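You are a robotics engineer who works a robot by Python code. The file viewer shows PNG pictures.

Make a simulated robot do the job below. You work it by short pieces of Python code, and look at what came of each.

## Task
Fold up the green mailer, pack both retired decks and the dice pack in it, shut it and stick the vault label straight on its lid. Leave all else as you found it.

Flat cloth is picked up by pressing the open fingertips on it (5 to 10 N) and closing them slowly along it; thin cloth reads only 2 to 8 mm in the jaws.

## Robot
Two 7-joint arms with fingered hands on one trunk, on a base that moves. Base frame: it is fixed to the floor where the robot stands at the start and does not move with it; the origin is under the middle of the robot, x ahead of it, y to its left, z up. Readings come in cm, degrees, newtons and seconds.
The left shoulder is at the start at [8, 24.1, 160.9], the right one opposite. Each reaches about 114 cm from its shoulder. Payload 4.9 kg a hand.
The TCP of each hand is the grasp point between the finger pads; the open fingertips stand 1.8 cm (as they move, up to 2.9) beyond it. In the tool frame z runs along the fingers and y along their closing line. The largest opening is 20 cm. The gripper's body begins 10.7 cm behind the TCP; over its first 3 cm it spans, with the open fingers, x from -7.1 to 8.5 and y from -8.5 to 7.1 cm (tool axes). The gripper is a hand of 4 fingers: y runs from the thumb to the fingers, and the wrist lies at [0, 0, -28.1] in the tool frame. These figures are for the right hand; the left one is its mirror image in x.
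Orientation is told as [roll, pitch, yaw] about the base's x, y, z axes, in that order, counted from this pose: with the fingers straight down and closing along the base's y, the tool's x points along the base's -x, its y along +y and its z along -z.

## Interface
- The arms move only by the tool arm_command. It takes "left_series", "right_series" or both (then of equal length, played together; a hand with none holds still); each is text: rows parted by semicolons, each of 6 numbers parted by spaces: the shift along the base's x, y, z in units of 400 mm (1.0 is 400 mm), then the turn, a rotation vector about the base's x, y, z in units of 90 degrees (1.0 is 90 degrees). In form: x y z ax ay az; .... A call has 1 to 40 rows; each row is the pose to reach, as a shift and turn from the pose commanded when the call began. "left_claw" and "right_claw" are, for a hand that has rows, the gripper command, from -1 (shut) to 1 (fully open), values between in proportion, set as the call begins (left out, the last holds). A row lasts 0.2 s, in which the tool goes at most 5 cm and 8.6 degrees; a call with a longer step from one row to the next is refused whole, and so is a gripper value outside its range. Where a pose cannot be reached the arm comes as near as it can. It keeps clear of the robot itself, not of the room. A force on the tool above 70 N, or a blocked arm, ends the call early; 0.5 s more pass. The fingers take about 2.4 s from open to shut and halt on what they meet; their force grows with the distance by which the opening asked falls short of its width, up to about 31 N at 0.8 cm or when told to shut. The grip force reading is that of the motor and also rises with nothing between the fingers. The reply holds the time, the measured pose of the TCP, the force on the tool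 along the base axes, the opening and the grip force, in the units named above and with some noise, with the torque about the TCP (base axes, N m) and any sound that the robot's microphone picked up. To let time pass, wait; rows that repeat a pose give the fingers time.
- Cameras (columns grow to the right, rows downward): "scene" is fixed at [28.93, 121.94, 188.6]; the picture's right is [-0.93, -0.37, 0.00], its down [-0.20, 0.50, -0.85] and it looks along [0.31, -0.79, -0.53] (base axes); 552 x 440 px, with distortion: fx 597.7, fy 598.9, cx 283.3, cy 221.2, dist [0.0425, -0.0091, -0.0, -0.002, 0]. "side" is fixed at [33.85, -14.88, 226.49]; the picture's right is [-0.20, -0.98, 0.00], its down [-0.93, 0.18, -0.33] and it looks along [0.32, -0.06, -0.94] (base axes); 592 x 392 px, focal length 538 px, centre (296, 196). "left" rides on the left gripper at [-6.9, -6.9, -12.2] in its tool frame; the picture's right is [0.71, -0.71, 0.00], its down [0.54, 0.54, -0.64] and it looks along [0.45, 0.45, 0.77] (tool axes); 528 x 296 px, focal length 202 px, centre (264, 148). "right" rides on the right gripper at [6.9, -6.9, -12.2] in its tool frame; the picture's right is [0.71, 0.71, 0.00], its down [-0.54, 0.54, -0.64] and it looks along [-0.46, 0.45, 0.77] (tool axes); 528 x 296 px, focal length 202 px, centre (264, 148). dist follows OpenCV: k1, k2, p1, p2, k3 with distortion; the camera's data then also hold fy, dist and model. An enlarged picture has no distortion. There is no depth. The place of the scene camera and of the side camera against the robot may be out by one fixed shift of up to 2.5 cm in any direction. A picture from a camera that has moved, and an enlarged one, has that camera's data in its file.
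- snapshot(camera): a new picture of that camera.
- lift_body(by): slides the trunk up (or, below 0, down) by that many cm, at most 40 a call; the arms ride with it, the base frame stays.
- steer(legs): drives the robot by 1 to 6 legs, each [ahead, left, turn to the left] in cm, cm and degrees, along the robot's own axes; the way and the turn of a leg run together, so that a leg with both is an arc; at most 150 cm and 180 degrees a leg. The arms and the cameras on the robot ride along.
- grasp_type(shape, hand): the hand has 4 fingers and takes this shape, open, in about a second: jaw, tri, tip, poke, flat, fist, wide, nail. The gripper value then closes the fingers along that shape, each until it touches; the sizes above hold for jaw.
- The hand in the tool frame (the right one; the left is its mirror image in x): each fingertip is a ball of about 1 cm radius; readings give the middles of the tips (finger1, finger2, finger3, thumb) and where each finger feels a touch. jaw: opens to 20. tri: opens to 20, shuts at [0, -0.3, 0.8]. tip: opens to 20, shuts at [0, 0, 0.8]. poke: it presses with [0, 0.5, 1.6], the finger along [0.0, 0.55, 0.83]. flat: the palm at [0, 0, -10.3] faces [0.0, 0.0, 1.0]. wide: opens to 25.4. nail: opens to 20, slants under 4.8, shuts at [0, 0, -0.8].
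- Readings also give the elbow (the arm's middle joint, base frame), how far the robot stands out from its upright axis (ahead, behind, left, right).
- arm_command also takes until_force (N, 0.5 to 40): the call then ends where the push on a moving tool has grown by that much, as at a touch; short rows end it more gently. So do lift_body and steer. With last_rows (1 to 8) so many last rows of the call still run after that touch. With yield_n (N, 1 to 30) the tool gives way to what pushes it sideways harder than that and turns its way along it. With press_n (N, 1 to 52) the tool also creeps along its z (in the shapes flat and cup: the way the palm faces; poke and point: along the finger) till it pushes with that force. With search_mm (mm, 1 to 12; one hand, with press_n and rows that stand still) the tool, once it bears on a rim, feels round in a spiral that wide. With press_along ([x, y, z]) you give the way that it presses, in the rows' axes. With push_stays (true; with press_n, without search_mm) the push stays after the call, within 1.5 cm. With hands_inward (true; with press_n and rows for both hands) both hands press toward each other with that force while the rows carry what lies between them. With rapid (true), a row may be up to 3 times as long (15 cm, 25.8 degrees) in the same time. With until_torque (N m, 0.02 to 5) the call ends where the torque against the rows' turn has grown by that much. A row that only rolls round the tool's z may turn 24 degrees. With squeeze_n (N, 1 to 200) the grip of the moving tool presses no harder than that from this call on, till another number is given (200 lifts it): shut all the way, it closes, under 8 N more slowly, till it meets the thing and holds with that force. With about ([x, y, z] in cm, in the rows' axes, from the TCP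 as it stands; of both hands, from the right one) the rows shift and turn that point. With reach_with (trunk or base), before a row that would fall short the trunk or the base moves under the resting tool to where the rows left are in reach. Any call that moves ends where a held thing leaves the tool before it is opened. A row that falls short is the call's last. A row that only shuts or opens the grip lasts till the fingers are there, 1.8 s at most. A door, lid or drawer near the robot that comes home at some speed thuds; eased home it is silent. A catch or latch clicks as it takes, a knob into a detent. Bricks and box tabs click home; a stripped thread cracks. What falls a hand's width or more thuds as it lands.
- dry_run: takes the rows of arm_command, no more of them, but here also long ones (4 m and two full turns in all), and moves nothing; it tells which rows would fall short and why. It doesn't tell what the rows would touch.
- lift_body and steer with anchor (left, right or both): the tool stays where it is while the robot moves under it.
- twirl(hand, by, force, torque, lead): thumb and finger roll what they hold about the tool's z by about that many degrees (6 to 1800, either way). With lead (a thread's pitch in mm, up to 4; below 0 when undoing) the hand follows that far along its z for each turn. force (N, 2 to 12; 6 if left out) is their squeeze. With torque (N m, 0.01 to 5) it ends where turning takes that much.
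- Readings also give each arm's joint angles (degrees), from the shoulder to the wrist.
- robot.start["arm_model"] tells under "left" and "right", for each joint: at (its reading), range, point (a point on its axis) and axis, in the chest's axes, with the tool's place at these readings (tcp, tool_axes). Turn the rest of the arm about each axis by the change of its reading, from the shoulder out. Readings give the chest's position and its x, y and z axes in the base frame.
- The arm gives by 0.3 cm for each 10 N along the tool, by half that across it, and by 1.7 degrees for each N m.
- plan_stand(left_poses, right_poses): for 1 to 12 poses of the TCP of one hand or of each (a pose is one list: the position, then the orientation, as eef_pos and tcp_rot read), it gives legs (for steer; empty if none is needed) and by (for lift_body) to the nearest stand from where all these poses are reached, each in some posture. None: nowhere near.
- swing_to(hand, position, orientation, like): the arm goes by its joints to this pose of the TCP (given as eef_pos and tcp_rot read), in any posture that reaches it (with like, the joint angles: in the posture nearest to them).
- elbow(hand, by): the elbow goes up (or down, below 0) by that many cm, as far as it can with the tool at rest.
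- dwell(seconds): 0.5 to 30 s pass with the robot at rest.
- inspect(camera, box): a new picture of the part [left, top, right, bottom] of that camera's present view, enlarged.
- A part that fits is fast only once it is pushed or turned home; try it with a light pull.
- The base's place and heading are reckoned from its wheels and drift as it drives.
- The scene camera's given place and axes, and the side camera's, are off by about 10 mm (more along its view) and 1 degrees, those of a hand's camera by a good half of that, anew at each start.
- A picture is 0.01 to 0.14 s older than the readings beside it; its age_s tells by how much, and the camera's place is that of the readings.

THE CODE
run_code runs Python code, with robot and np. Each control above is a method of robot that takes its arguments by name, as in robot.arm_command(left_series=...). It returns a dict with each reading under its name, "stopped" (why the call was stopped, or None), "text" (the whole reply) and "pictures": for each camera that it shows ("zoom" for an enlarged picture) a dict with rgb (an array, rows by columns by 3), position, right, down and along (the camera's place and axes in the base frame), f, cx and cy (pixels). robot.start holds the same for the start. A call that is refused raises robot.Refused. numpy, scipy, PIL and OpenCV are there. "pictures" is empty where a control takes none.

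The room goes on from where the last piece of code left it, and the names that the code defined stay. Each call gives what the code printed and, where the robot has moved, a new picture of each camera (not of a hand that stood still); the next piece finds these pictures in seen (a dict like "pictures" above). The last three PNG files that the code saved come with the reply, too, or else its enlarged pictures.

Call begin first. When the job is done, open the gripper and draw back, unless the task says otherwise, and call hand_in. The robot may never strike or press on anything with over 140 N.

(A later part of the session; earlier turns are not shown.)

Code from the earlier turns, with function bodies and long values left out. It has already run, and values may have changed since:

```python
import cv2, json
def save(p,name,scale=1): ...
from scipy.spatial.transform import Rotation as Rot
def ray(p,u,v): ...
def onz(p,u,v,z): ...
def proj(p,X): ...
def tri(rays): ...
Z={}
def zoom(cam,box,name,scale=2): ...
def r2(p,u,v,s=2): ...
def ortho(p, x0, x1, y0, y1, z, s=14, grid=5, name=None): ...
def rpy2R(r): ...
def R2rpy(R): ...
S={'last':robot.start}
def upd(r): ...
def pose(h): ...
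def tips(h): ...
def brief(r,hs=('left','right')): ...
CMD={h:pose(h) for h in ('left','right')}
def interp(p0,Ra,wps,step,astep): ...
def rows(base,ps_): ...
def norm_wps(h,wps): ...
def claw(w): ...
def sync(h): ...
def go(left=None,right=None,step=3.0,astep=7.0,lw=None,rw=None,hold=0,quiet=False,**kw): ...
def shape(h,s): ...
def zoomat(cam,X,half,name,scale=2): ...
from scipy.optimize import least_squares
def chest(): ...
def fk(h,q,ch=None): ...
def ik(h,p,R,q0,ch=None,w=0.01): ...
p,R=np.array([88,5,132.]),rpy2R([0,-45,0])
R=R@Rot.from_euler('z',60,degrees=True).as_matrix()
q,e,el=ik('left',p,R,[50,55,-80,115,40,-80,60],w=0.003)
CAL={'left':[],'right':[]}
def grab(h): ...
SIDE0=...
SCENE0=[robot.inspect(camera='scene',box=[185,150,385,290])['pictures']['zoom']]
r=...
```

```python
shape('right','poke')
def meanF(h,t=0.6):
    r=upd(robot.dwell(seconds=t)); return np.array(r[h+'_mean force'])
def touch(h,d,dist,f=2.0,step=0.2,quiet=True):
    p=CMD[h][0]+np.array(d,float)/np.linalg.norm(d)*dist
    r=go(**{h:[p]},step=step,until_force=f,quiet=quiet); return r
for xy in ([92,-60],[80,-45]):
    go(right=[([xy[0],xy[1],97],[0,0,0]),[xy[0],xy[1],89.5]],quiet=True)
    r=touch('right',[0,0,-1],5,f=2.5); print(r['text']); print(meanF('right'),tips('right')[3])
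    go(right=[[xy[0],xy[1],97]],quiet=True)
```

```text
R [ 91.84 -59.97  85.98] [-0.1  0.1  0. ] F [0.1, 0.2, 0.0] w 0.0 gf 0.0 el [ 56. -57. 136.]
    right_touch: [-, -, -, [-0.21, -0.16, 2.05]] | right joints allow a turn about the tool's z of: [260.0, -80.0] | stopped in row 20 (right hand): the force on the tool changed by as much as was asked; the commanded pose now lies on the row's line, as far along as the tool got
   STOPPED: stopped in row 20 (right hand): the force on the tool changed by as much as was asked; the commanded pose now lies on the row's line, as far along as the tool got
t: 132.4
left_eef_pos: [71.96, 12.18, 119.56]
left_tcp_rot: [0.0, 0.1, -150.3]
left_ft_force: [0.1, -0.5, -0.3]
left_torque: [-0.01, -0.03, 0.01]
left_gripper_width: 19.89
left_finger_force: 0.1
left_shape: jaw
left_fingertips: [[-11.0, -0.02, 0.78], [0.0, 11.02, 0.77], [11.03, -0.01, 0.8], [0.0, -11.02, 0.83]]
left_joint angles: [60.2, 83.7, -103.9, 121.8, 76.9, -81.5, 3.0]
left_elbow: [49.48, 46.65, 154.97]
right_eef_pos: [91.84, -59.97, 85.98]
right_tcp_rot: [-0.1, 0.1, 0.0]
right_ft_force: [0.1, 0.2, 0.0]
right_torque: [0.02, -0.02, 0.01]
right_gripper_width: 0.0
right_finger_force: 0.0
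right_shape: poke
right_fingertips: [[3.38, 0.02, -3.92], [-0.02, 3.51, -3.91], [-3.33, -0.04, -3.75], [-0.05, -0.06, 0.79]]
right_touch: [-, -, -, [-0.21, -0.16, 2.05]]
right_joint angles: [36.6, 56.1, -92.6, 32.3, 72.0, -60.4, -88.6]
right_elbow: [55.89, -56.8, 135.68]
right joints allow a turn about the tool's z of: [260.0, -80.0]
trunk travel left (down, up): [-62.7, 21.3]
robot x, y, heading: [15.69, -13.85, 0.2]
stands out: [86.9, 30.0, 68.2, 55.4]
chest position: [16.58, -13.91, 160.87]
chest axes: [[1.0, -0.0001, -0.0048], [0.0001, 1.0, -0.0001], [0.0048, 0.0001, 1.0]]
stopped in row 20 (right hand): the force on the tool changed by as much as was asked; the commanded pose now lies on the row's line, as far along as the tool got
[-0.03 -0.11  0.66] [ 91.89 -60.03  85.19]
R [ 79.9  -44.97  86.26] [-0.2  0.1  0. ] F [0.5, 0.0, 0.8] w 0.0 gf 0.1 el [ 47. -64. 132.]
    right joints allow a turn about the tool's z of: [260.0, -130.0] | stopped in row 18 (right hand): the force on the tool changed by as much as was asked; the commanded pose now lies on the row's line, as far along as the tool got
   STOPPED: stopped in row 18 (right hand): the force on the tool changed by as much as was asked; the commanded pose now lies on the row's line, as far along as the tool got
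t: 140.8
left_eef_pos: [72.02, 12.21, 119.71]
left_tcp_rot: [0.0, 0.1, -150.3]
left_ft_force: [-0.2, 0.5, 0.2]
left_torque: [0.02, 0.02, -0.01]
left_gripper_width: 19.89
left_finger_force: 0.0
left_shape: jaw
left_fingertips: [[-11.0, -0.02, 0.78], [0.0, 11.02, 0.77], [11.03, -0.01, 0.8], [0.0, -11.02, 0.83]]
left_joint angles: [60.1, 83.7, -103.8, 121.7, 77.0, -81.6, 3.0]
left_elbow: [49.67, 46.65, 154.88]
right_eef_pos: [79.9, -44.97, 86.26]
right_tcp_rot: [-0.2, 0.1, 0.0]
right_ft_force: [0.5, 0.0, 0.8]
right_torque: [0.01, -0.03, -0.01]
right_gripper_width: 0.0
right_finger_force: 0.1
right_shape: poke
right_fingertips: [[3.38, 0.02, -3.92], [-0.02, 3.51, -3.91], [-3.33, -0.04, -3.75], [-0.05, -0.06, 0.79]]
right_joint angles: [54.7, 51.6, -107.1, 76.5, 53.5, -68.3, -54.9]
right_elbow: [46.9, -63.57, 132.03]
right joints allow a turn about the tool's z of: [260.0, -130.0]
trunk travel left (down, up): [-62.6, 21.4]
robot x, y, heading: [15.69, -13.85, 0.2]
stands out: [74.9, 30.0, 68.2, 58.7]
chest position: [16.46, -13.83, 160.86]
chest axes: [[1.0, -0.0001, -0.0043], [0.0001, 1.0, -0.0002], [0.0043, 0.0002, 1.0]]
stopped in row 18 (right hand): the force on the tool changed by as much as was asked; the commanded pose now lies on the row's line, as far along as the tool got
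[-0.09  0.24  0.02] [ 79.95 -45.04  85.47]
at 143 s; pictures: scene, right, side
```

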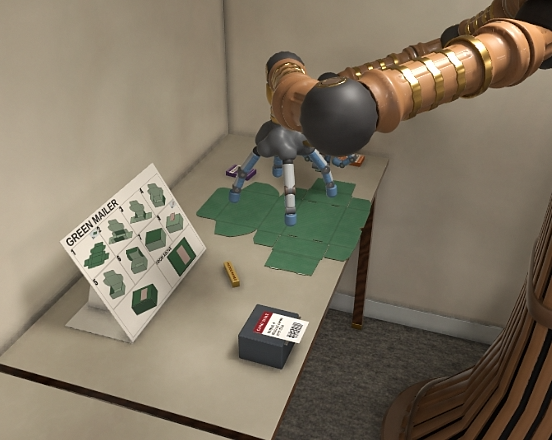

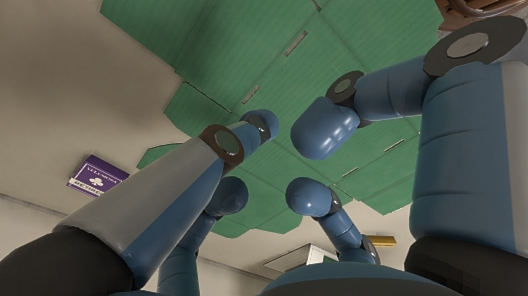

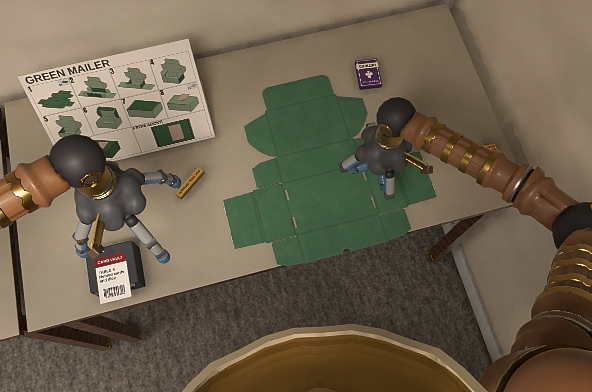

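```python
from scipy import ndimage as ndi
from scipy.spatial import cKDTree
ZT=83.97; ZB=84.22
def green(rgb):
    a=rgb.astype(float)+4; r,g,b=a[...,0],a[...,1],a[...,2]
    return (g-r)/(g+r), (g-b)/(g+b)
def edgepts(p,up=3,excl=None,minarea=1500):
    rgb=p['rgb']; big=cv2.resize(cv2.GaussianBlur(rgb,(0,0),0.6),None,fx=up,fy=up,interpolation=cv2.INTER_CUBIC)
    gr,gb=green(big); m=((gr>0.075)&(gb>0.02)).astype(np.uint8)
    blue=((gb<-0.02)&(gr>0.05)).astype(np.uint8); blue=cv2.morphologyEx(blue,cv2.MORPH_OPEN,np.ones((5,5)));blue=cv2.dilate(blue,np.ones((8*up,8*up)))
    n,lab,st,_=cv2.connectedComponentsWithStats(m); k=1+np.argmax(st[1:,4]); m=(lab==k).astype(np.uint8)
    cs,_=cv2.findContours(m,cv2.RETR_EXTERNAL,cv2.CHAIN_APPROX_NONE); c=np.vstack([x[:,0] for x in cs])
    H,W=m.shape; ok=(c[:,0]>3*up)&(c[:,1]>3*up)&(c[:,0]<W-3*up)&(c[:,1]<H-3*up)&(blue[c[:,1],c[:,0]]==0)
    return ((c[ok]+.5)/up-.5)
def corr(p,x,kind):
    q=dict(p); M=np.array([p['right'],p['down'],p['along']],float).T
    U,_,Vt=np.linalg.svd(M);M=U@Vt
    M2=M@Rot.from_rotvec(np.radians(x[3:6])).as_matrix()
    q['position']=np.array(p['position'])+M@x[:3]; q['right'],q['down'],q['along']=M2.T
    return q
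def backz(p,uv,z):
    d=p['along']+np.outer((uv[:,0]-p['cx'])/p['f'],p['right'])+np.outer((uv[:,1]-p['cy'])/p['f'],p['down'])
    return p['position']+d*((z-p['position'][2])/d[:,2])[:,None]
E={'side':[edgepts(p) for p in SIDE0],'scene':[edgepts(p) for p in SCENE0],'left':[edgepts(p) for p in CAL['left']],'right':[edgepts(p) for p in CAL['right']]}
V={'side':SIDE0,'scene':SCENE0,'left':CAL['left'],'right':CAL['right']}
X={k:np.zeros(6) for k in V}
names=['side','scene','left','right']
def model(X): return backz(corr(SIDE0[0],X['side'],0),E['side'][0],ZB)[:,:2]
for thr in (2.5,1.5,1.0,0.6,0.4,0.3,0.3):
    M=model(X); T=cKDTree(M); Ms=ndi.gaussian_filter1d(M,5,axis=0,mode='wrap'); tn=np.gradient(Ms,axis=0); N=np.c_[-tn[:,1],tn[:,0]]; N/=np.linalg.norm(N,axis=1)[:,None]+1e-9
    prs=[]
    for k in names[1:]:
        for p,e in zip(V[k],E[k]):
            e=e[::4]; Q=backz(corr(p,X[k],0),e,ZB); d,i=T.query(Q[:,:2]); ok=d<thr
            w=np.clip(40/np.linalg.norm(Q[ok]-p['position'],axis=1),0.3,1.2)
            prs.append((k,p,e[ok],i[ok],w))
    def f(x):
        XX={k:x[6*j:6*j+6] for j,k in enumerate(names)}; M=model(XX); out=[]
        for k,p,e,i,w in prs: out.append((((backz(corr(p,XX[k],0),e,ZB)[:,:2]-M[i])*N[i]).sum(1))*w)
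        return np.r_[np.concatenate(out),x*np.r_[[.15]*12,[.3]*12]]
    s=least_squares(f,np.concatenate([X[k] for k in names]),loss='soft_l1',f_scale=0.15)
    X={k:s.x[6*j:6*j+6] for j,k in enumerate(names)}
    print(thr,np.sqrt(np.mean(s.fun[:-24]**2)),len(s.fun))
print(X)
im=ortho(corr(SIDE0[0],X['side'],0),58,122,-70,2,ZB,s=16)
for k,c in (('left',(255,0,0)),('right',(0,0,255)),('scene',(255,255,255))):
    for p,e in zip(V[k],E[k]):
        for x,y,_ in backz(corr(p,X[k],0),e[::6],ZB): cv2.circle(im,(int((2-y)*16),int((122-x)*16)),1,c,-1)
save(im,'a.png')
```

```text
2.5 0.5351891099087867 6589
1.5 0.1542732772549608 6682
1.0 0.11253806493293501 6596
0.6 0.08701772703514328 6510
0.4 0.07776951792694782 6439
0.3 0.07103230776540383 6316
0.3 0.07038880871722294 6300
{'side': array([-0.44,  1.48,  1.34,  0.21,  0.21,  0.05]), 'scene': array([ 1.06,  1.78, -0.81,  0.03, -0.1 , -0.83]), 'left': array([ 0.23, -0.44, -1.25, -0.39,  0.62, -0.37]), 'right': array([-0.07,  0.36,  0.71, -0.31, -0.31,  0.21])}
at 143 s; pictures: a.png
```

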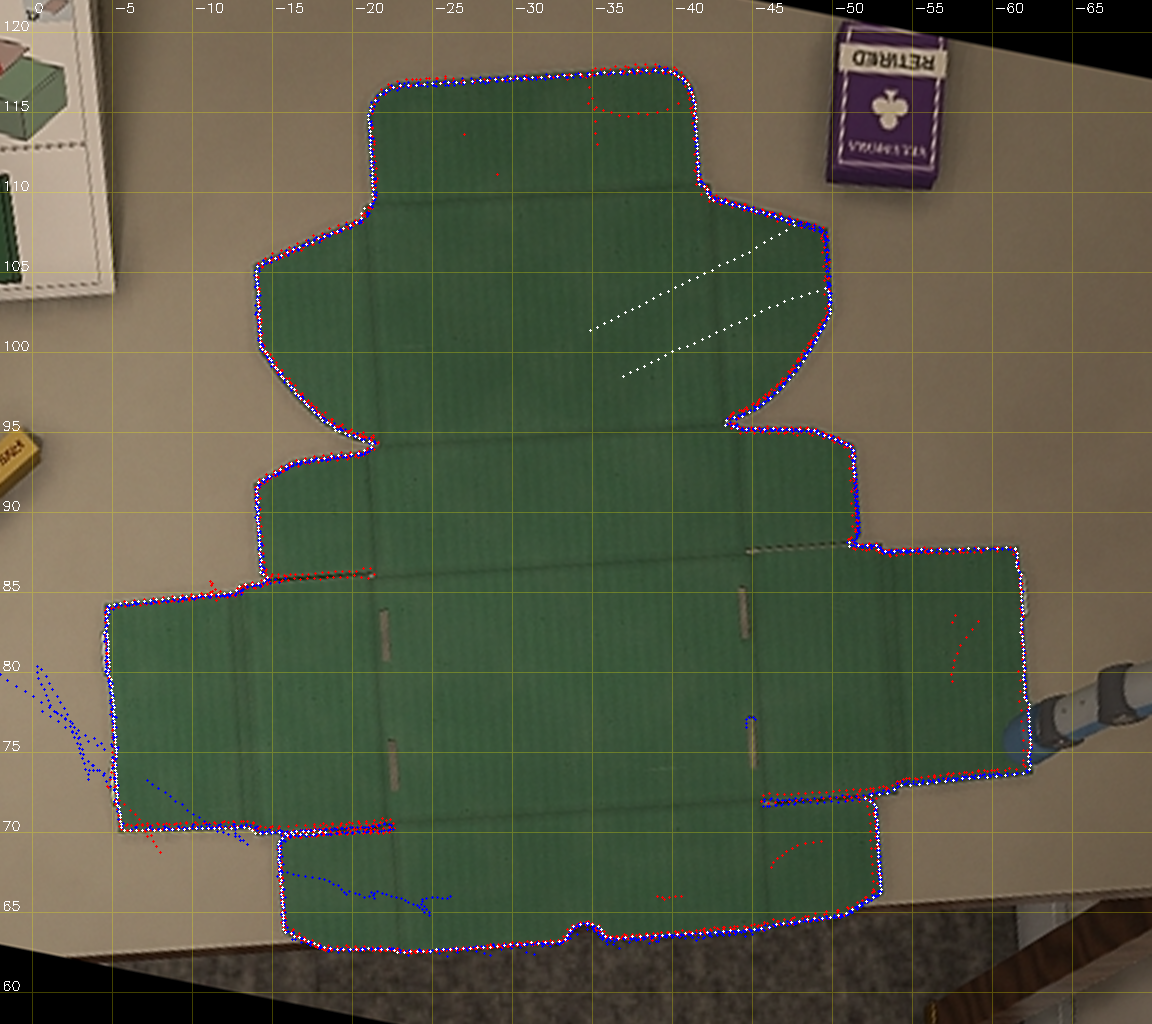

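```python
def snap(cam): return corr(robot.snapshot(camera=cam)['pictures'][cam],X[cam],0)
def zoom(cam,box,name=None,scale=2):
    p=corr(robot.inspect(camera=cam,box=[int(b) for b in box])['pictures']['zoom'],X[cam],0)
    if name: Z[name]=p; save(p,name+'.png',scale)
    return p
def zoomat(cam,P,half,name=None,scale=2):
    p=snap(cam); u,v=proj(p,P); d=(np.array(P)-p['position'])@p['along']; H,W=p['rgb'].shape[:2]
    hw=min(half*p['f']/d,W/2); hh=min(hw*H/W,H/2)
    u=np.clip(u,hw,W-hw);v=np.clip(v,hh,H-hh)
    return zoom(cam,[u-hw,v-hh,u+hw,v+hh],name,scale)
BOX={'c':np.array([79.0,-33.35]),'yaw':3.6}
def BR(): return Rot.from_euler('z',BOX['yaw'],degrees=True).as_matrix()
def B(u,v=None,w=None):
    P=np.array(u,float) if v is None else np.array([u,v,w],float)
    return P@BR().T+np.r_[BOX['c'],ZT]
def toB(P): return (np.array(P,float)-np.r_[BOX['c'],ZT])@BR()
def bortho(p,u0,u1,v0,v1,w,s=20,grid=2,name=None,gain=1.0):
    H=int((u1-u0)*s);W=int((v1-v0)*s)
    vv,uu=np.meshgrid(v1-(np.arange(W)+.5)/s,u1-(np.arange(H)+.5)/s)
    uv=proj(p,B(np.stack([uu,vv,np.full_like(uu,w)],-1).reshape(-1,3))).reshape(H,W,2).astype(np.float32)
    im=cv2.remap(p['rgb'],uv[...,0],uv[...,1],cv2.INTER_CUBIC); im=np.clip(im*gain,0,255).astype(np.uint8)
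    if grid:
        ov=im.copy()
        for x in np.arange(np.ceil(u0/grid)*grid,u1,grid):
            v=int((u1-x)*s); cv2.line(ov,(0,v),(W,v),(255,255,0),1)
            for I in (im,ov): cv2.putText(I,'%g'%x,(2,v-2),0,.45,(255,255,255),1)
        for y in np.arange(np.ceil(v0/grid)*grid,v1,grid):
            u=int((v1-y)*s); cv2.line(ov,(u,0),(u,H),(255,255,0),1)
            for I in (im,ov): cv2.putText(I,'%g'%y,(u+2,12),0,.45,(255,255,255),1)
        im=cv2.addWeighted(im,.8,ov,.2,0)
    if name: save(im,name+'.png')
    return im
go(right=[[70,-65,112]],quiet=True)
r=upd(robot.lift_body(by=-12)); sync('left');sync('right'); brief(r)
bortho(corr(SIDE0[1],X['side'],0),-18,12,0,31,.25,s=36,name='a',gain=1.6)
bortho(corr(SIDE0[3],X['side'],0),6,40,-20,20,.25,s=30,name='b',gain=1.6)
bortho(corr(SIDE0[2],X['side'],0),-18,12,-31,0,.25,s=36,name='c',gain=1.6);
```

```text
L [ 71.86  12.1  107.71] [   0.     0.2 -150.3] F [0.1, 0.3, -0.4] w 19.89 gf 0.1 el [ 49.  47. 143.]
R [ 69.83 -65.03 100.19] [-0.1  0.   0. ] F [0.2, 0.6, -0.7] w 0.0 gf 0.0 el [ 31. -80. 134.]
at 148 s; pictures: scene, right, left, side, a.png, b.png, c.png
```

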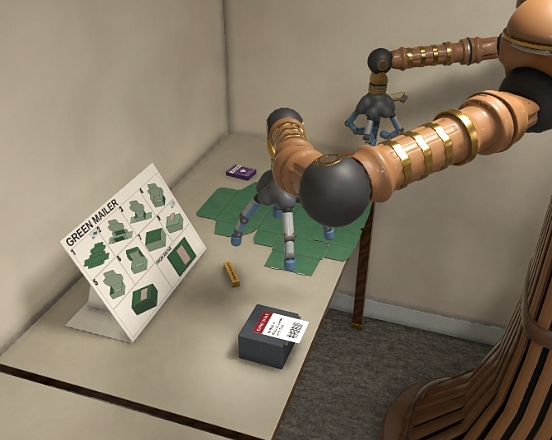

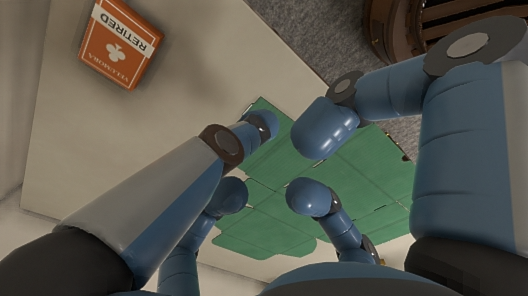

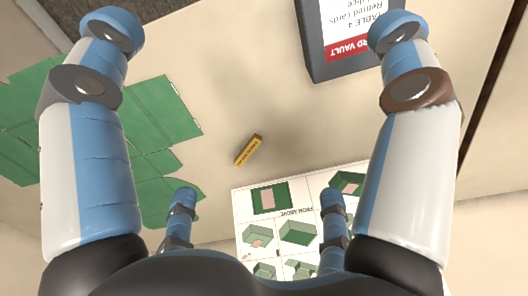

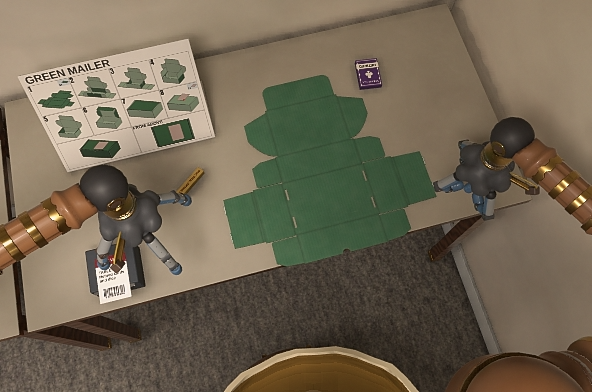

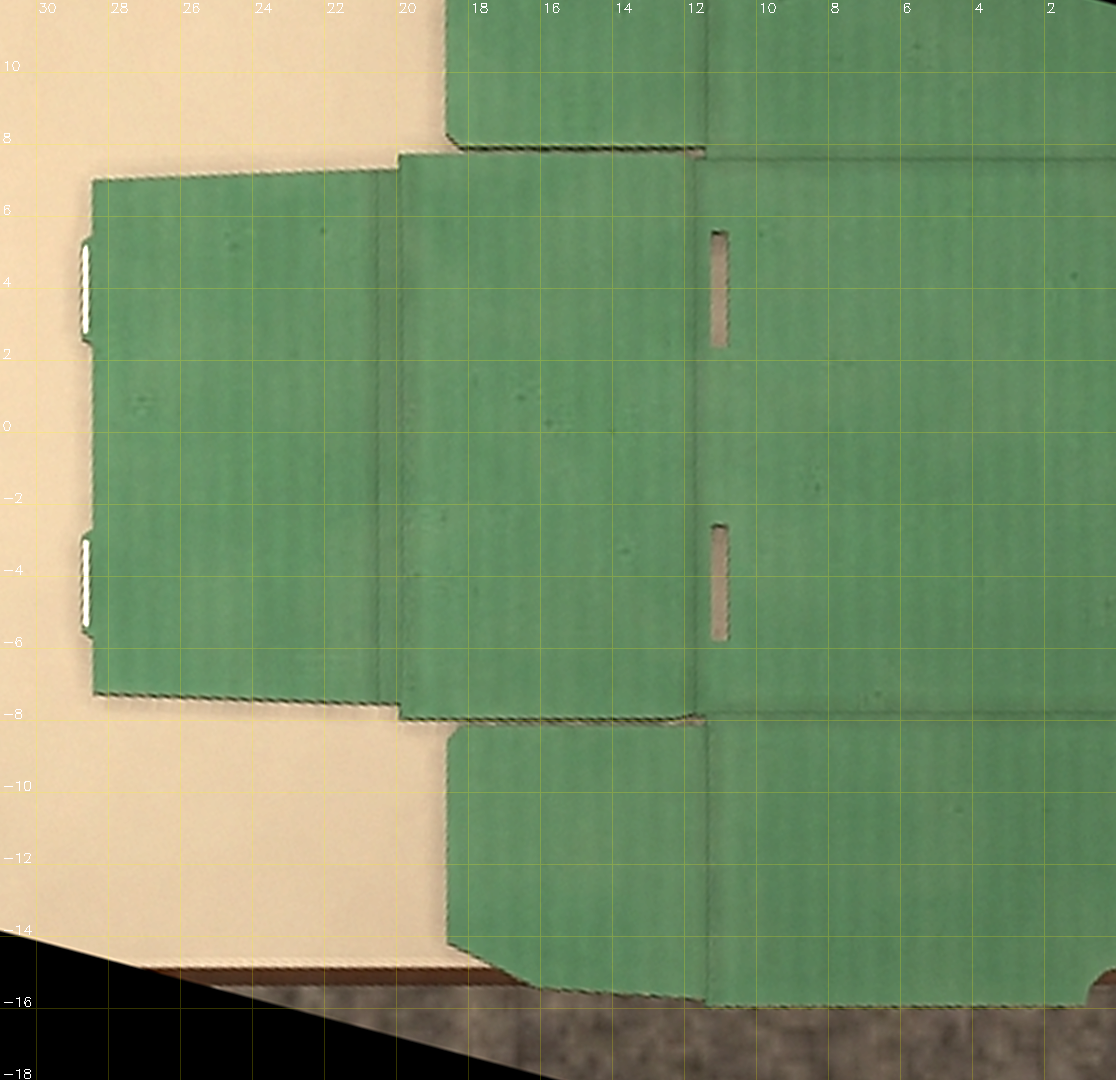

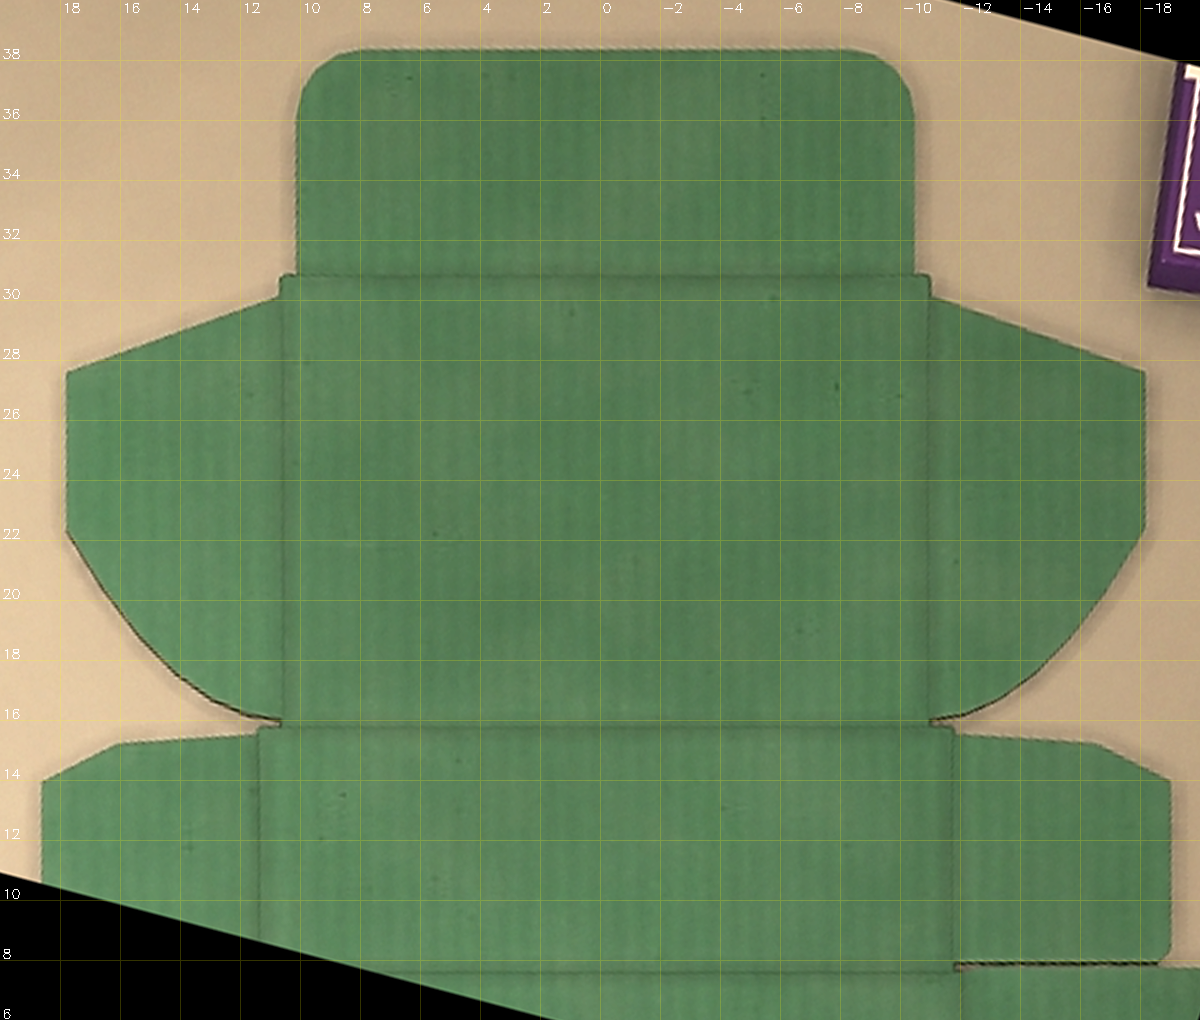

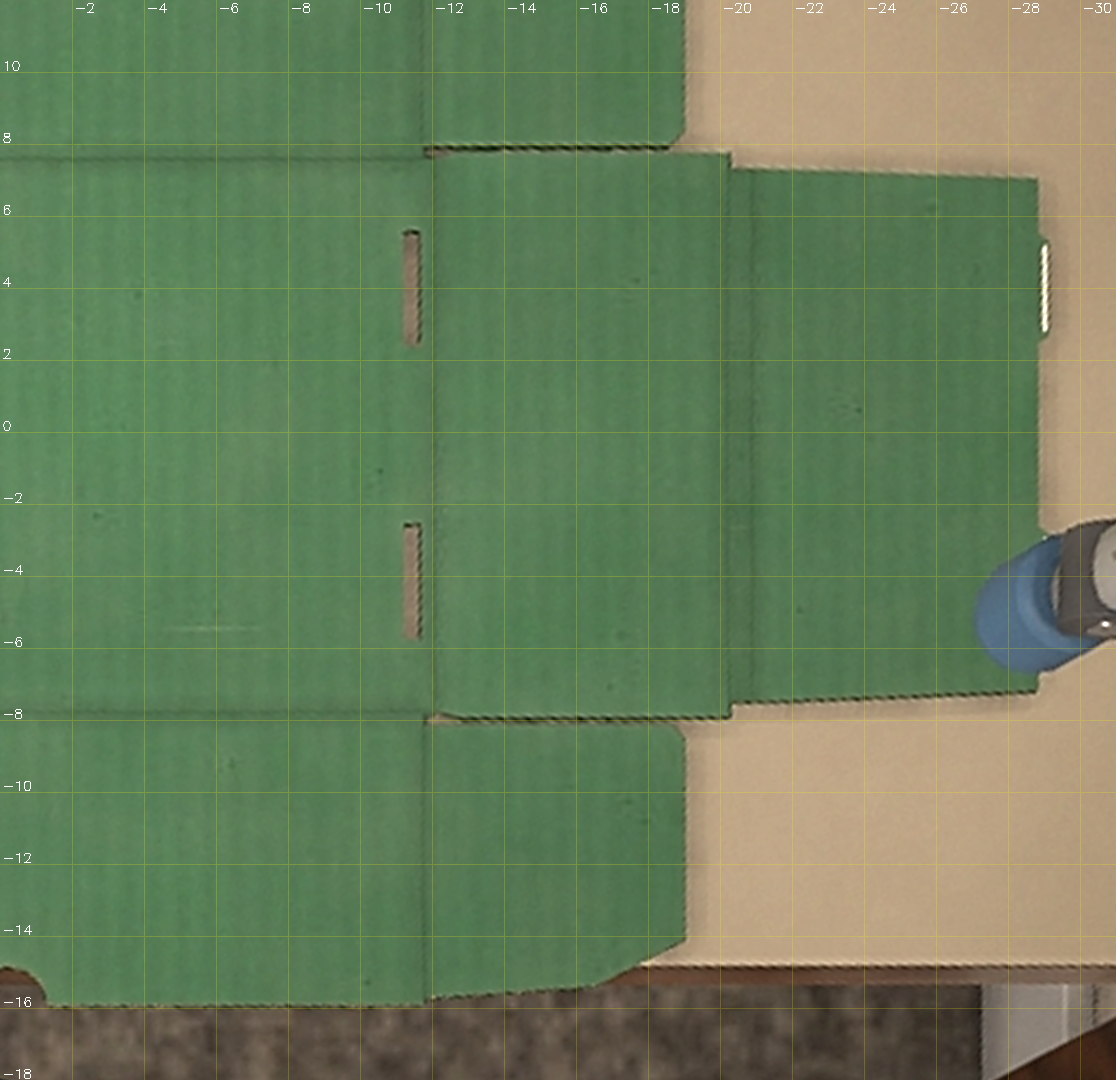

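```python
BOX['c']=B(-0.08,-0.2,0)[:2]; print(BOX)
def Rzy(z,y):
    z=np.array(z,float);z/=np.linalg.norm(z);y=np.array(y,float);y-=z*(y@z);y/=np.linalg.norm(y);return np.c_[np.cross(y,z),y,z]
def settle(h,w=None,n=3):
    for i in range(n):
        w0=S['last'][h+'_gripper_width']
        r=go(**{h:[(None,None)],h[0]+'w':w},hold=3,quiet=True)
        if abs(r[h+'_gripper_width']-w0)<0.08: break
    return r
def tortho(p,h,ax,s=15,off=1.1):
    P,R=pose(h); H=int(36*s);W=int(36*s)
    aa,zz=np.meshgrid(-18+(np.arange(W)+.5)/s,-31+(np.arange(H)+.5)/s)
    n=R[:,1-ax]*np.sign(R[2,1-ax])
    Q=P+aa.reshape(-1,1)*R[:,ax]+zz.reshape(-1,1)*R[:,2]+n*off
    uv=proj(p,Q).reshape(H,W,2).astype(np.float32); im=cv2.remap(p['rgb'],uv[...,0],uv[...,1],cv2.INTER_CUBIC)
    im=np.clip(im*1.4,0,255).astype(np.uint8); ov=im.copy()
    for k in range(-30,6,2): cv2.line(ov,(0,int((k+31)*s)),(W,int((k+31)*s)),(255,255,0),1); cv2.putText(im,str(k),(0,int((k+31)*s)),0,.4,(255,255,255),1)
    for k in range(-16,18,2): cv2.line(ov,(int((k+18)*s),0),(int((k+18)*s),H),(255,255,0),1); cv2.putText(im,str(k),(int((k+18)*s)-6,H-4),0,.4,(255,255,255),1)
    im=cv2.addWeighted(im,.85,ov,.15,0)
    for t in S['last'][h+'_fingertips']: cv2.circle(im,(int((t[ax]+18)*s),int((t[2]+31)*s)),3,(255,0,0),-1)
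    return im
d=np.array([0.6,-0.8,-0.15])
r=go(left=[([75,0,120],None),([88,-25,122],Rzy(d,[-0.8,-0.6,0]))]); print(r['left_joint angles'])
ims=[]
for s,w in [('jaw',20),('jaw',12),('jaw',0),('tip',0),('nail',4.5),('nail',0),('flat',None),('poke',None),('wide',20)]:
    if S['last']['left_shape']!=s: shape('left',s)
    r=settle('left',w)
    print(s,w,r['left_gripper_width'],r['left_fingertips'])
    p=zoomat('side',pose('left')[0]-12*pose('left')[1][:,2],30)
    im=tortho(p,'left',1); cv2.putText(im,'%s %s'%(s,w),(35,25),0,.8,(255,255,255),2); ims.append(im)
save(np.vstack([np.hstack(ims[i:i+3]) for i in (0,3,6)]),'a.png')
```

```text
{'c': array([ 78.93, -33.55]), 'yaw': 3.6}
L [ 87.96 -25.   122.  ] [ -2.2  81.1 124.5] F [0.2, 0.1, 0.0] w 19.89 gf 0.1 el [ 56.  36. 130.]
    left joints allow a turn about the tool's z of: [240.0, -290.0]
[44.2, 67.3, -104.3, 114.6, -9.3, -21.2, -15.6]
jaw 20 19.89 [[-11.0, -0.02, 0.78], [0.0, 11.02, 0.77], [11.03, -0.01, 0.8], [0.0, -11.02, 0.83]]
jaw 12 11.96 [[-6.85, 0.01, 0.79], [-0.04, 6.84, 0.75], [6.93, -0.06, 0.85], [0.01, -7.03, 0.75]]
jaw 0 0.01 [[-1.02, 0.13, 0.83], [-0.12, 0.94, 0.89], [0.95, 0.17, 1.02], [0.03, -0.7, 0.82]]
tip 0 0.01 [[-12.27, -0.03, 0.29], [-0.12, 0.54, 0.67], [12.61, -0.04, 0.2], [0.0, -0.69, 0.69]]
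nail 4.5 4.4 [[-14.62, 0.03, -1.32], [0.02, 3.21, -0.78], [14.61, 0.04, -1.35], [-0.02, -3.18, -0.81]]
nail 0 0.0 [[-11.58, 0.03, 0.62], [0.01, 0.76, -0.91], [11.59, -0.01, 0.57], [0.01, -0.49, -0.9]]
flat None 0.0 [[-3.19, 0.53, 1.87], [0.07, 3.51, 1.9], [3.23, 0.43, 1.92], [0.0, 2.61, -0.88]]
poke None 0.0 [[-3.34, 0.01, -3.88], [0.04, 3.44, -3.92], [3.42, -0.01, -3.86], [0.03, -0.03, 0.82]]
wide 20 25.3 [[-13.98, -0.01, -0.9], [0.09, 13.9, -0.91], [13.85, -0.03, -0.91], [0.03, -13.73, -1.13]]
at 189 s; pictures: scene, left, side, a.png
```

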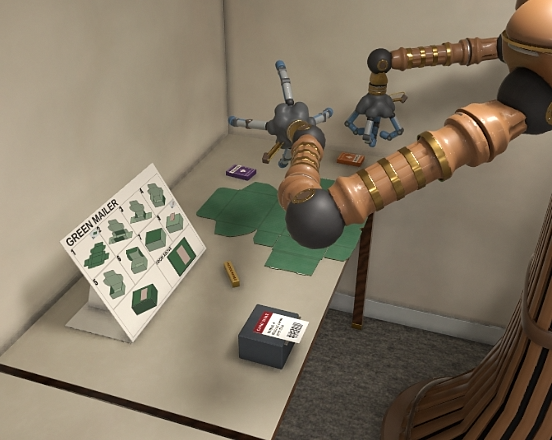

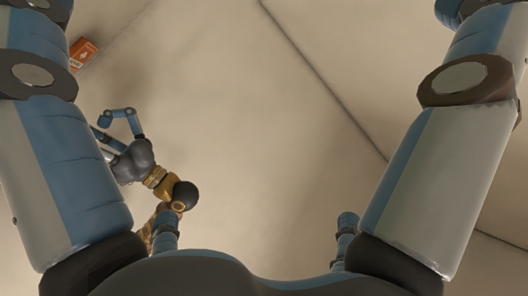

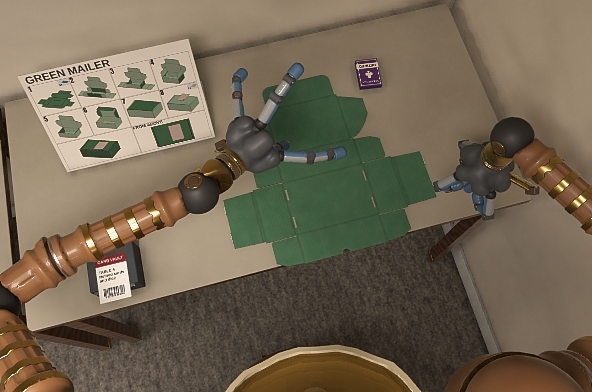

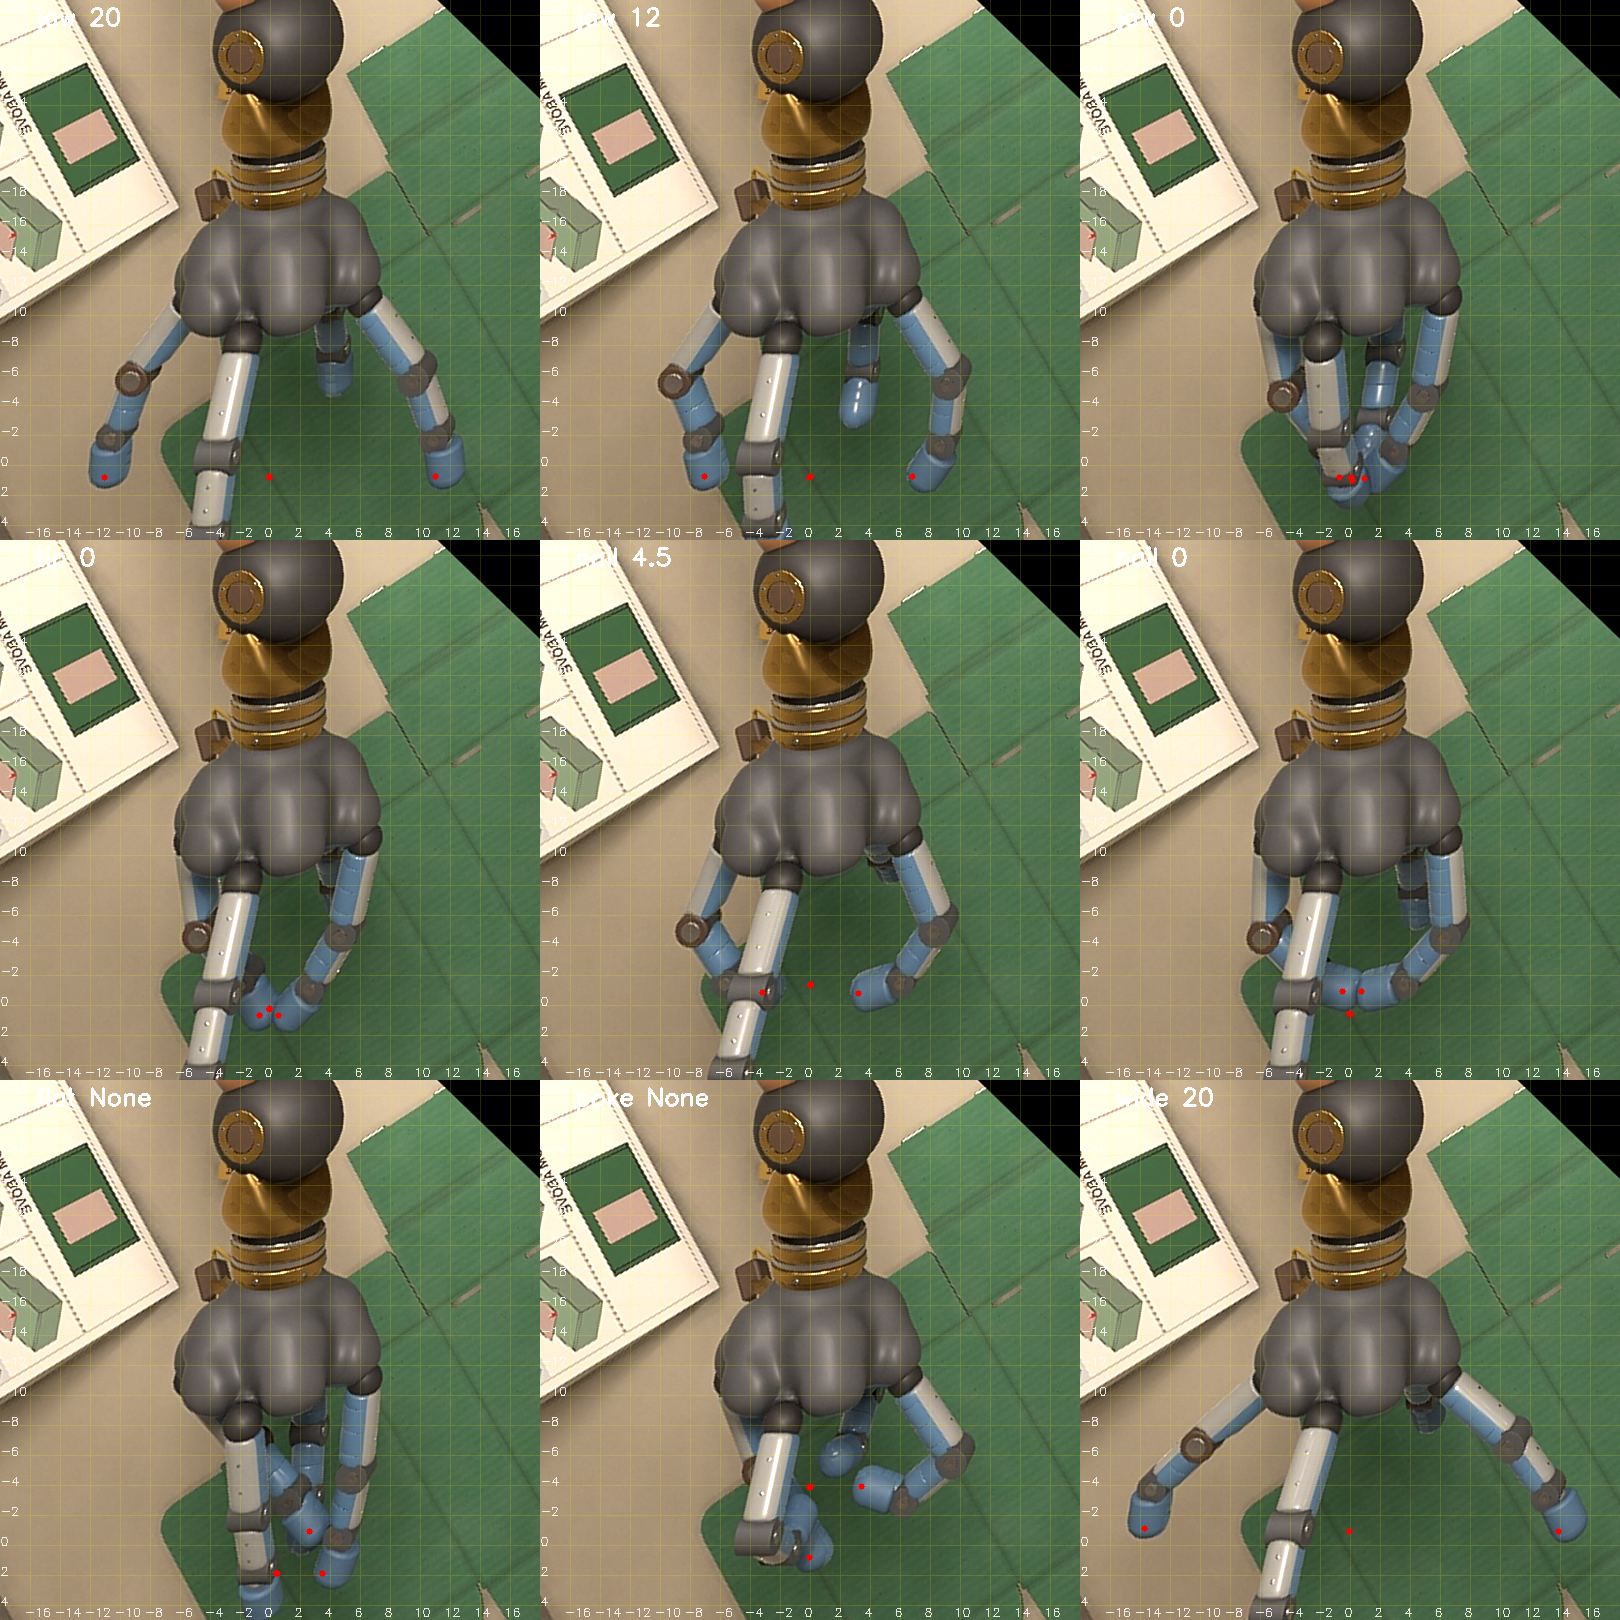

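```python
from matplotlib.path import Path as MPath
```

```text
Traceback (most recent call last):
  File "code20", line 2, in <module>
    from matplotlib.path import Path as MPath
ModuleNotFoundError: No module named 'matplotlib'
at 189 s; pictures: none, as the robot has not moved
```

```python
def rect(u0,u1,v0,v1): return [(u0,v0),(u0,v1),(u1,v1),(u1,v0)]
PAN={}  # name: parent, hinge point (u,v), axis (fold-up positive), polygon
PAN['floor']=(None,(0,0),(0,0,1),rect(-7.7,7.7,-11.88,11.88))
PAN['front']=('floor',(-7.7,0),(0,1,0),rect(-15.85,-7.7,-11.6,11.6))
PAN['back']=('floor',(7.7,0),(0,-1,0),rect(7.7,15.9,-11.6,11.6))
PAN['lid']=('back',(15.9,0),(0,-1,0),rect(15.9,30.95,-10.83,10.83))
PAN['tuck']=('lid',(30.95,0),(0,-1,0),[(30.95,-10.3),(30.95,10.3),(36.2,10.3),(37.8,9.65),(38.45,8.1),(38.45,-8.1),(37.8,-9.65),(36.2,-10.3)])
for n,s in (('L',1),('R',-1)):
    ear=[(8.0,11.6),(8.0,18.4),(8.4,18.8),(14.1,18.8),(15.3,16.4),(15.65,11.6)]
    PAN['ef'+n]=('front',(0,11.6*s),(s,0,0),[(-u,v*s) for u,v in ear])
    PAN['eb'+n]=('back',(0,11.6*s),(s,0,0),[(u,v*s) for u,v in ear])
    PAN['flap'+n]=('lid',(0,10.83*s),(s,0,0),[(u,v*s) for u,v in [(16.1,10.83),(16.3,12),(16.8,13.2),(17.6,14.3),(18.8,15.5),(20.4,16.8),(22.4,18),(27.7,18),(30.25,10.83)]])
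    PAN['side'+n]=('floor',(0,11.88*s),(s,0,0),rect(-7.83,7.83,11.88*s,20.1*s))
    PAN['sp'+n]=('side'+n,(0,20.1*s),(s,0,0),rect(-7.45,7.45,20.1*s,20.72*s))
    PAN['in'+n]=('sp'+n,(0,20.72*s),(s,0,0),[(-7.45,20.72*s),(-7.15,28.65*s),(7.15,28.65*s),(7.45,20.72*s)])
ANG={k:0. for k in PAN}
HW=0.15
def ptf(n,A):
    par,hp,ax,_=PAN[n]
    if par is None: return np.eye(3),np.zeros(3)
    Rp,tp=ptf(par,A); c=np.array([hp[0],hp[1],HW]); Rh=Rot.from_rotvec(np.array(ax,float)*np.radians(A.get(n,0))).as_matrix()
    return Rp@Rh, Rp@(c-Rh@c)+tp
def ppt(n,u,v,off=0,A=None):
    R,t=ptf(n,{**ANG,**(A or {})}); return R@np.array([u,v,HW+off])+t      # box frame
def ppoly(n,A=None):
    R,t=ptf(n,{**ANG,**(A or {})}); return np.array([[u,v,HW] for u,v in PAN[n][3]])@R.T+t
def pdist(n,Pb,A=None):
    R,t=ptf(n,{**ANG,**(A or {})}); Q=(Pb-t)@R; poly=np.array(PAN[n][3],float); a=poly;b=np.roll(poly,-1,0); e=b-a
    w=Q[:,None,:2]-a; tt=np.clip((w*e).sum(-1)/(e*e).sum(-1),0,1); d=np.linalg.norm(w-tt[...,None]*e,axis=-1).min(1)
    cr=e[:,0]*w[...,1]-e[:,1]*w[...,0]; ins=(cr>=0).all(1)|(cr<=0).all(1)
    return np.hypot(np.where(ins,0,d),Q[:,2]-HW)-0.1
def finger_rz(shape_,w,which):
    base=(5.8,-11)
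    def jaw(w):
        W=[0,4.3,8,12,20]; K=[(4.8,-4.5),(7.3,-4.6),(8.6,-5.0),(9.3,-5.5),(9.6,-5.6)]; D=[(2.6,-1.3),(5.0,-1.2),(6.6,-1.4),(8.3,-1.6),(10.8,-1.8)]
        f=lambda L:tuple(np.interp(w,W,np.array(L)[:,i]) for i in (0,1))
        return [base,f(K),f(D),(w/2+1,0.8)]
    straight=[base,(10.2,-6.1),(12.9,-3.1),(14.5,-1.25)]
    side=which in (0,2)
    if shape_ in('jaw','tri'): return jaw(w)
    if shape_=='tip': return straight if side else jaw(w)
    if shape_=='nail':
        if side: return straight
        if w>4.9: return jaw(w)
        return [base,(6.2+w*.45,-4.4-w*.11),(3.6+w*.5,-1.4),(1+w/2,-0.8)]
    if shape_=='flat': return [base,(2.6,-5.3),(-0.9,-2.8),(-2.6,-0.9)] if which==3 else [base,(5.3,-4.6),(4.6,-0.5),(3.4,1.9)]
    if shape_=='poke': return [base,(3.5,-4.8),(1.5,-1.3),(0,0.8)] if which==3 else [base,(9.3,-5.4),(6,-2.9),(3.4,-3.9)]
    if shape_=='fist': return [base,(5.8,-4.4),(2.5,-1.6),(0,-0.8)]
    if shape_=='wide': return [base,(10.6,-6.6),(13.5,-3.7),(13.8,-1)]
FDIR={'right':[(1,0),(0,1),(-1,0),(0,-1)],'left':[(-1,0),(0,1),(1,0),(0,-1)]}
def hand_spheres(h,shape_,w=0):
    P=[];r=[];lab=[]
    for i,(dx,dy) in enumerate(FDIR[h]):
        J=np.array([[a*dx,a*dy,z] for a,z in finger_rz(shape_,w,i)],float)
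        if shape_=='flat' and i in(0,2): J[:,1]+=[0,.25,.4,.5]
        for k in range(3):
            n=(6,4,3)[k]
            for t in np.arange(n)/n: P.append(J[k]+(J[k+1]-J[k])*t); r.append(1.25); lab.append('f%d.%d'%(i,k))
        P.append(J[3]); r.append(1.15); lab.append('f%d.tip'%i)
    for a in np.arange(12)*np.pi/6:
        P.append([4.3*np.cos(a),4.3*np.sin(a),-13.2]); r.append(3.1); lab.append('palm')
    for z,rr in ((-14.5,4.5),(-19,3.6),(-23.5,4),(-28,5)): P.append([0,0,z]); r.append(rr); lab.append('wrist')
    sx=1 if h=='right' else -1
    for z in (-12.5,-14.5): P.append([6.9*sx,-6.9,z]); r.append(2.0); lab.append('cam')
    return np.array(P,float),np.array(r),lab
def hworld(h,p,R,shape_,w=0):
    P,r,lab=hand_spheres(h,shape_,w); return P@R.T+p,r,lab
def clear(h,p,R,shape_,w=0,A=None,show=1.0,skip=(),other=None):
    P,r,lab=hworld(h,p,R,shape_,w); Pb=toB(P); out=[]
    for n in PAN:
        if n in skip: continue
        d=pdist(n,Pb,A)-r
        for g in set(l.split('.')[0] for l in lab):
            idx=[i for i,l in enumerate(lab) if l.split('.')[0]==g]; i=idx[np.argmin(d[idx])]
            if d[i]<show: out.append((round(float(d[i]),1),n,lab[i]))
    te=(P[:,:2]-TE0)@TEn; dt=np.where(te>0,P[:,2]-ZT,np.hypot(te,np.maximum(P[:,2]-ZT,0)+np.minimum(P[:,2]-(ZT-4),0)))-r
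    i=np.argmin(dt)
    if dt[i]<show: out.append((round(float(dt[i]),1),'table',lab[i]))
    if other is not None:
        P2,r2_,lab2=hworld(*other); D=np.linalg.norm(P[:,None]-P2,axis=-1)-r[:,None]-r2_; i,j=np.unravel_index(np.argmin(D),D.shape)
        if D[i,j]<show+3: out.append((round(float(D[i,j]),1),'other '+lab2[j],lab[i]))
    return sorted(out)
TEn=BR()[:2,0].copy(); TE0=B(-14.75,0,0)[:2].copy(); BOX0={'c':BOX['c'].copy(),'yaw':BOX['yaw']}
def overlay(p,name=None,A=None,scale=2,hands=()):
    im=cv2.resize(p['rgb'],None,fx=scale,fy=scale,interpolation=cv2.INTER_CUBIC)
    for n in PAN:
        W_=B(ppoly(n,A))
        if ((W_-p['position'])@p['along']).min()<1: continue
        uv=(proj(p,W_)+.5)*scale-.5; cv2.polylines(im,[np.round(uv*8).astype(np.int32)],True,(255,60,60),1,cv2.LINE_AA,3)
    for h in hands:
        for t in tips(h): u,v=(proj(p,t)+.5)*scale-.5; cv2.circle(im,(int(u),int(v)),3,(255,255,0),-1)
    if name: save(im,name+'.png')
    return im
def Rb(z,y): return BR()@Rzy(z,y)
def at(P,R,tip): return (np.array(P,float)-R@np.array(tip,float),R)    # TCP pose which puts tool point 'tip' at P
shape('left','flat'); shape('right','nail'); settle('right',4.2)
s_,c_=np.sin(np.radians(40)),np.cos(np.radians(40))
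RH=Rb([0,-s_,-c_],[0,-c_,s_]); hp=at(B(0,-15,1.45),RH,[0,.5,1.9])
RN=Rb([0,np.sin(np.radians(4)),-1],[0,1,0]); npz=at(B(0,-31,1.2),RN,[0,-3.1,-.8])
print(clear('left',*hp,'flat',other=('right',*npz,'nail',4.2))); print(clear('right',*npz,'nail',4.2))
print(ik('left',*hp,S['last']['left_joint angles']),ik('right',*npz,S['last']['right_joint angles']))
r=go(left=[(hp[0]+[0,0,12],RH)],right=[(npz[0]+[0,0,12],RN)])
overlay(zoomat('side',B(3,-12,0),32),'a',hands=('left','right'));
```

```text
[(0.1, 'sideR', 'f0.tip'), (0.1, 'sideR', 'f2.tip'), (0.3, 'table', 'f0.tip'), (1.0, 'other f1.1', 'f1.2')]
[(0.1, 'table', 'f3.tip'), (0.2, 'inR', 'f1.tip')]
(array([ -2.01,  48.35, -79.39,  60.23,  70.88, -42.5 , -35.26]), np.float64(0.07442560255213009), array([ 57.61,   5.06, 119.42])) (array([  67.15,   61.21, -102.75,   78.13,   67.3 ,  -72.23,  -76.52]), np.float64(0.015186486398686245), array([ 42.62, -72.  , 126.31]))
L [ 79.89 -46.91  98.58] [  39.8   -0.4 -176.8] F [-0.2, 0.5, -0.5] w 0.02 gf 0.1 el [ 67.   8. 135.]
R [ 80.88 -61.41  96.57] [4.2 0.  3.2] F [-0.2, -0.6, 0.0] w 4.08 gf 0.1 el [ 41. -76. 132.]
    left joints allow a turn about the tool's z of: [150.0, -190.0] | right joints allow a turn about the tool's z of: [270.0, -100.0]
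at 199 s; pictures: scene, right, left, side, a.png
```

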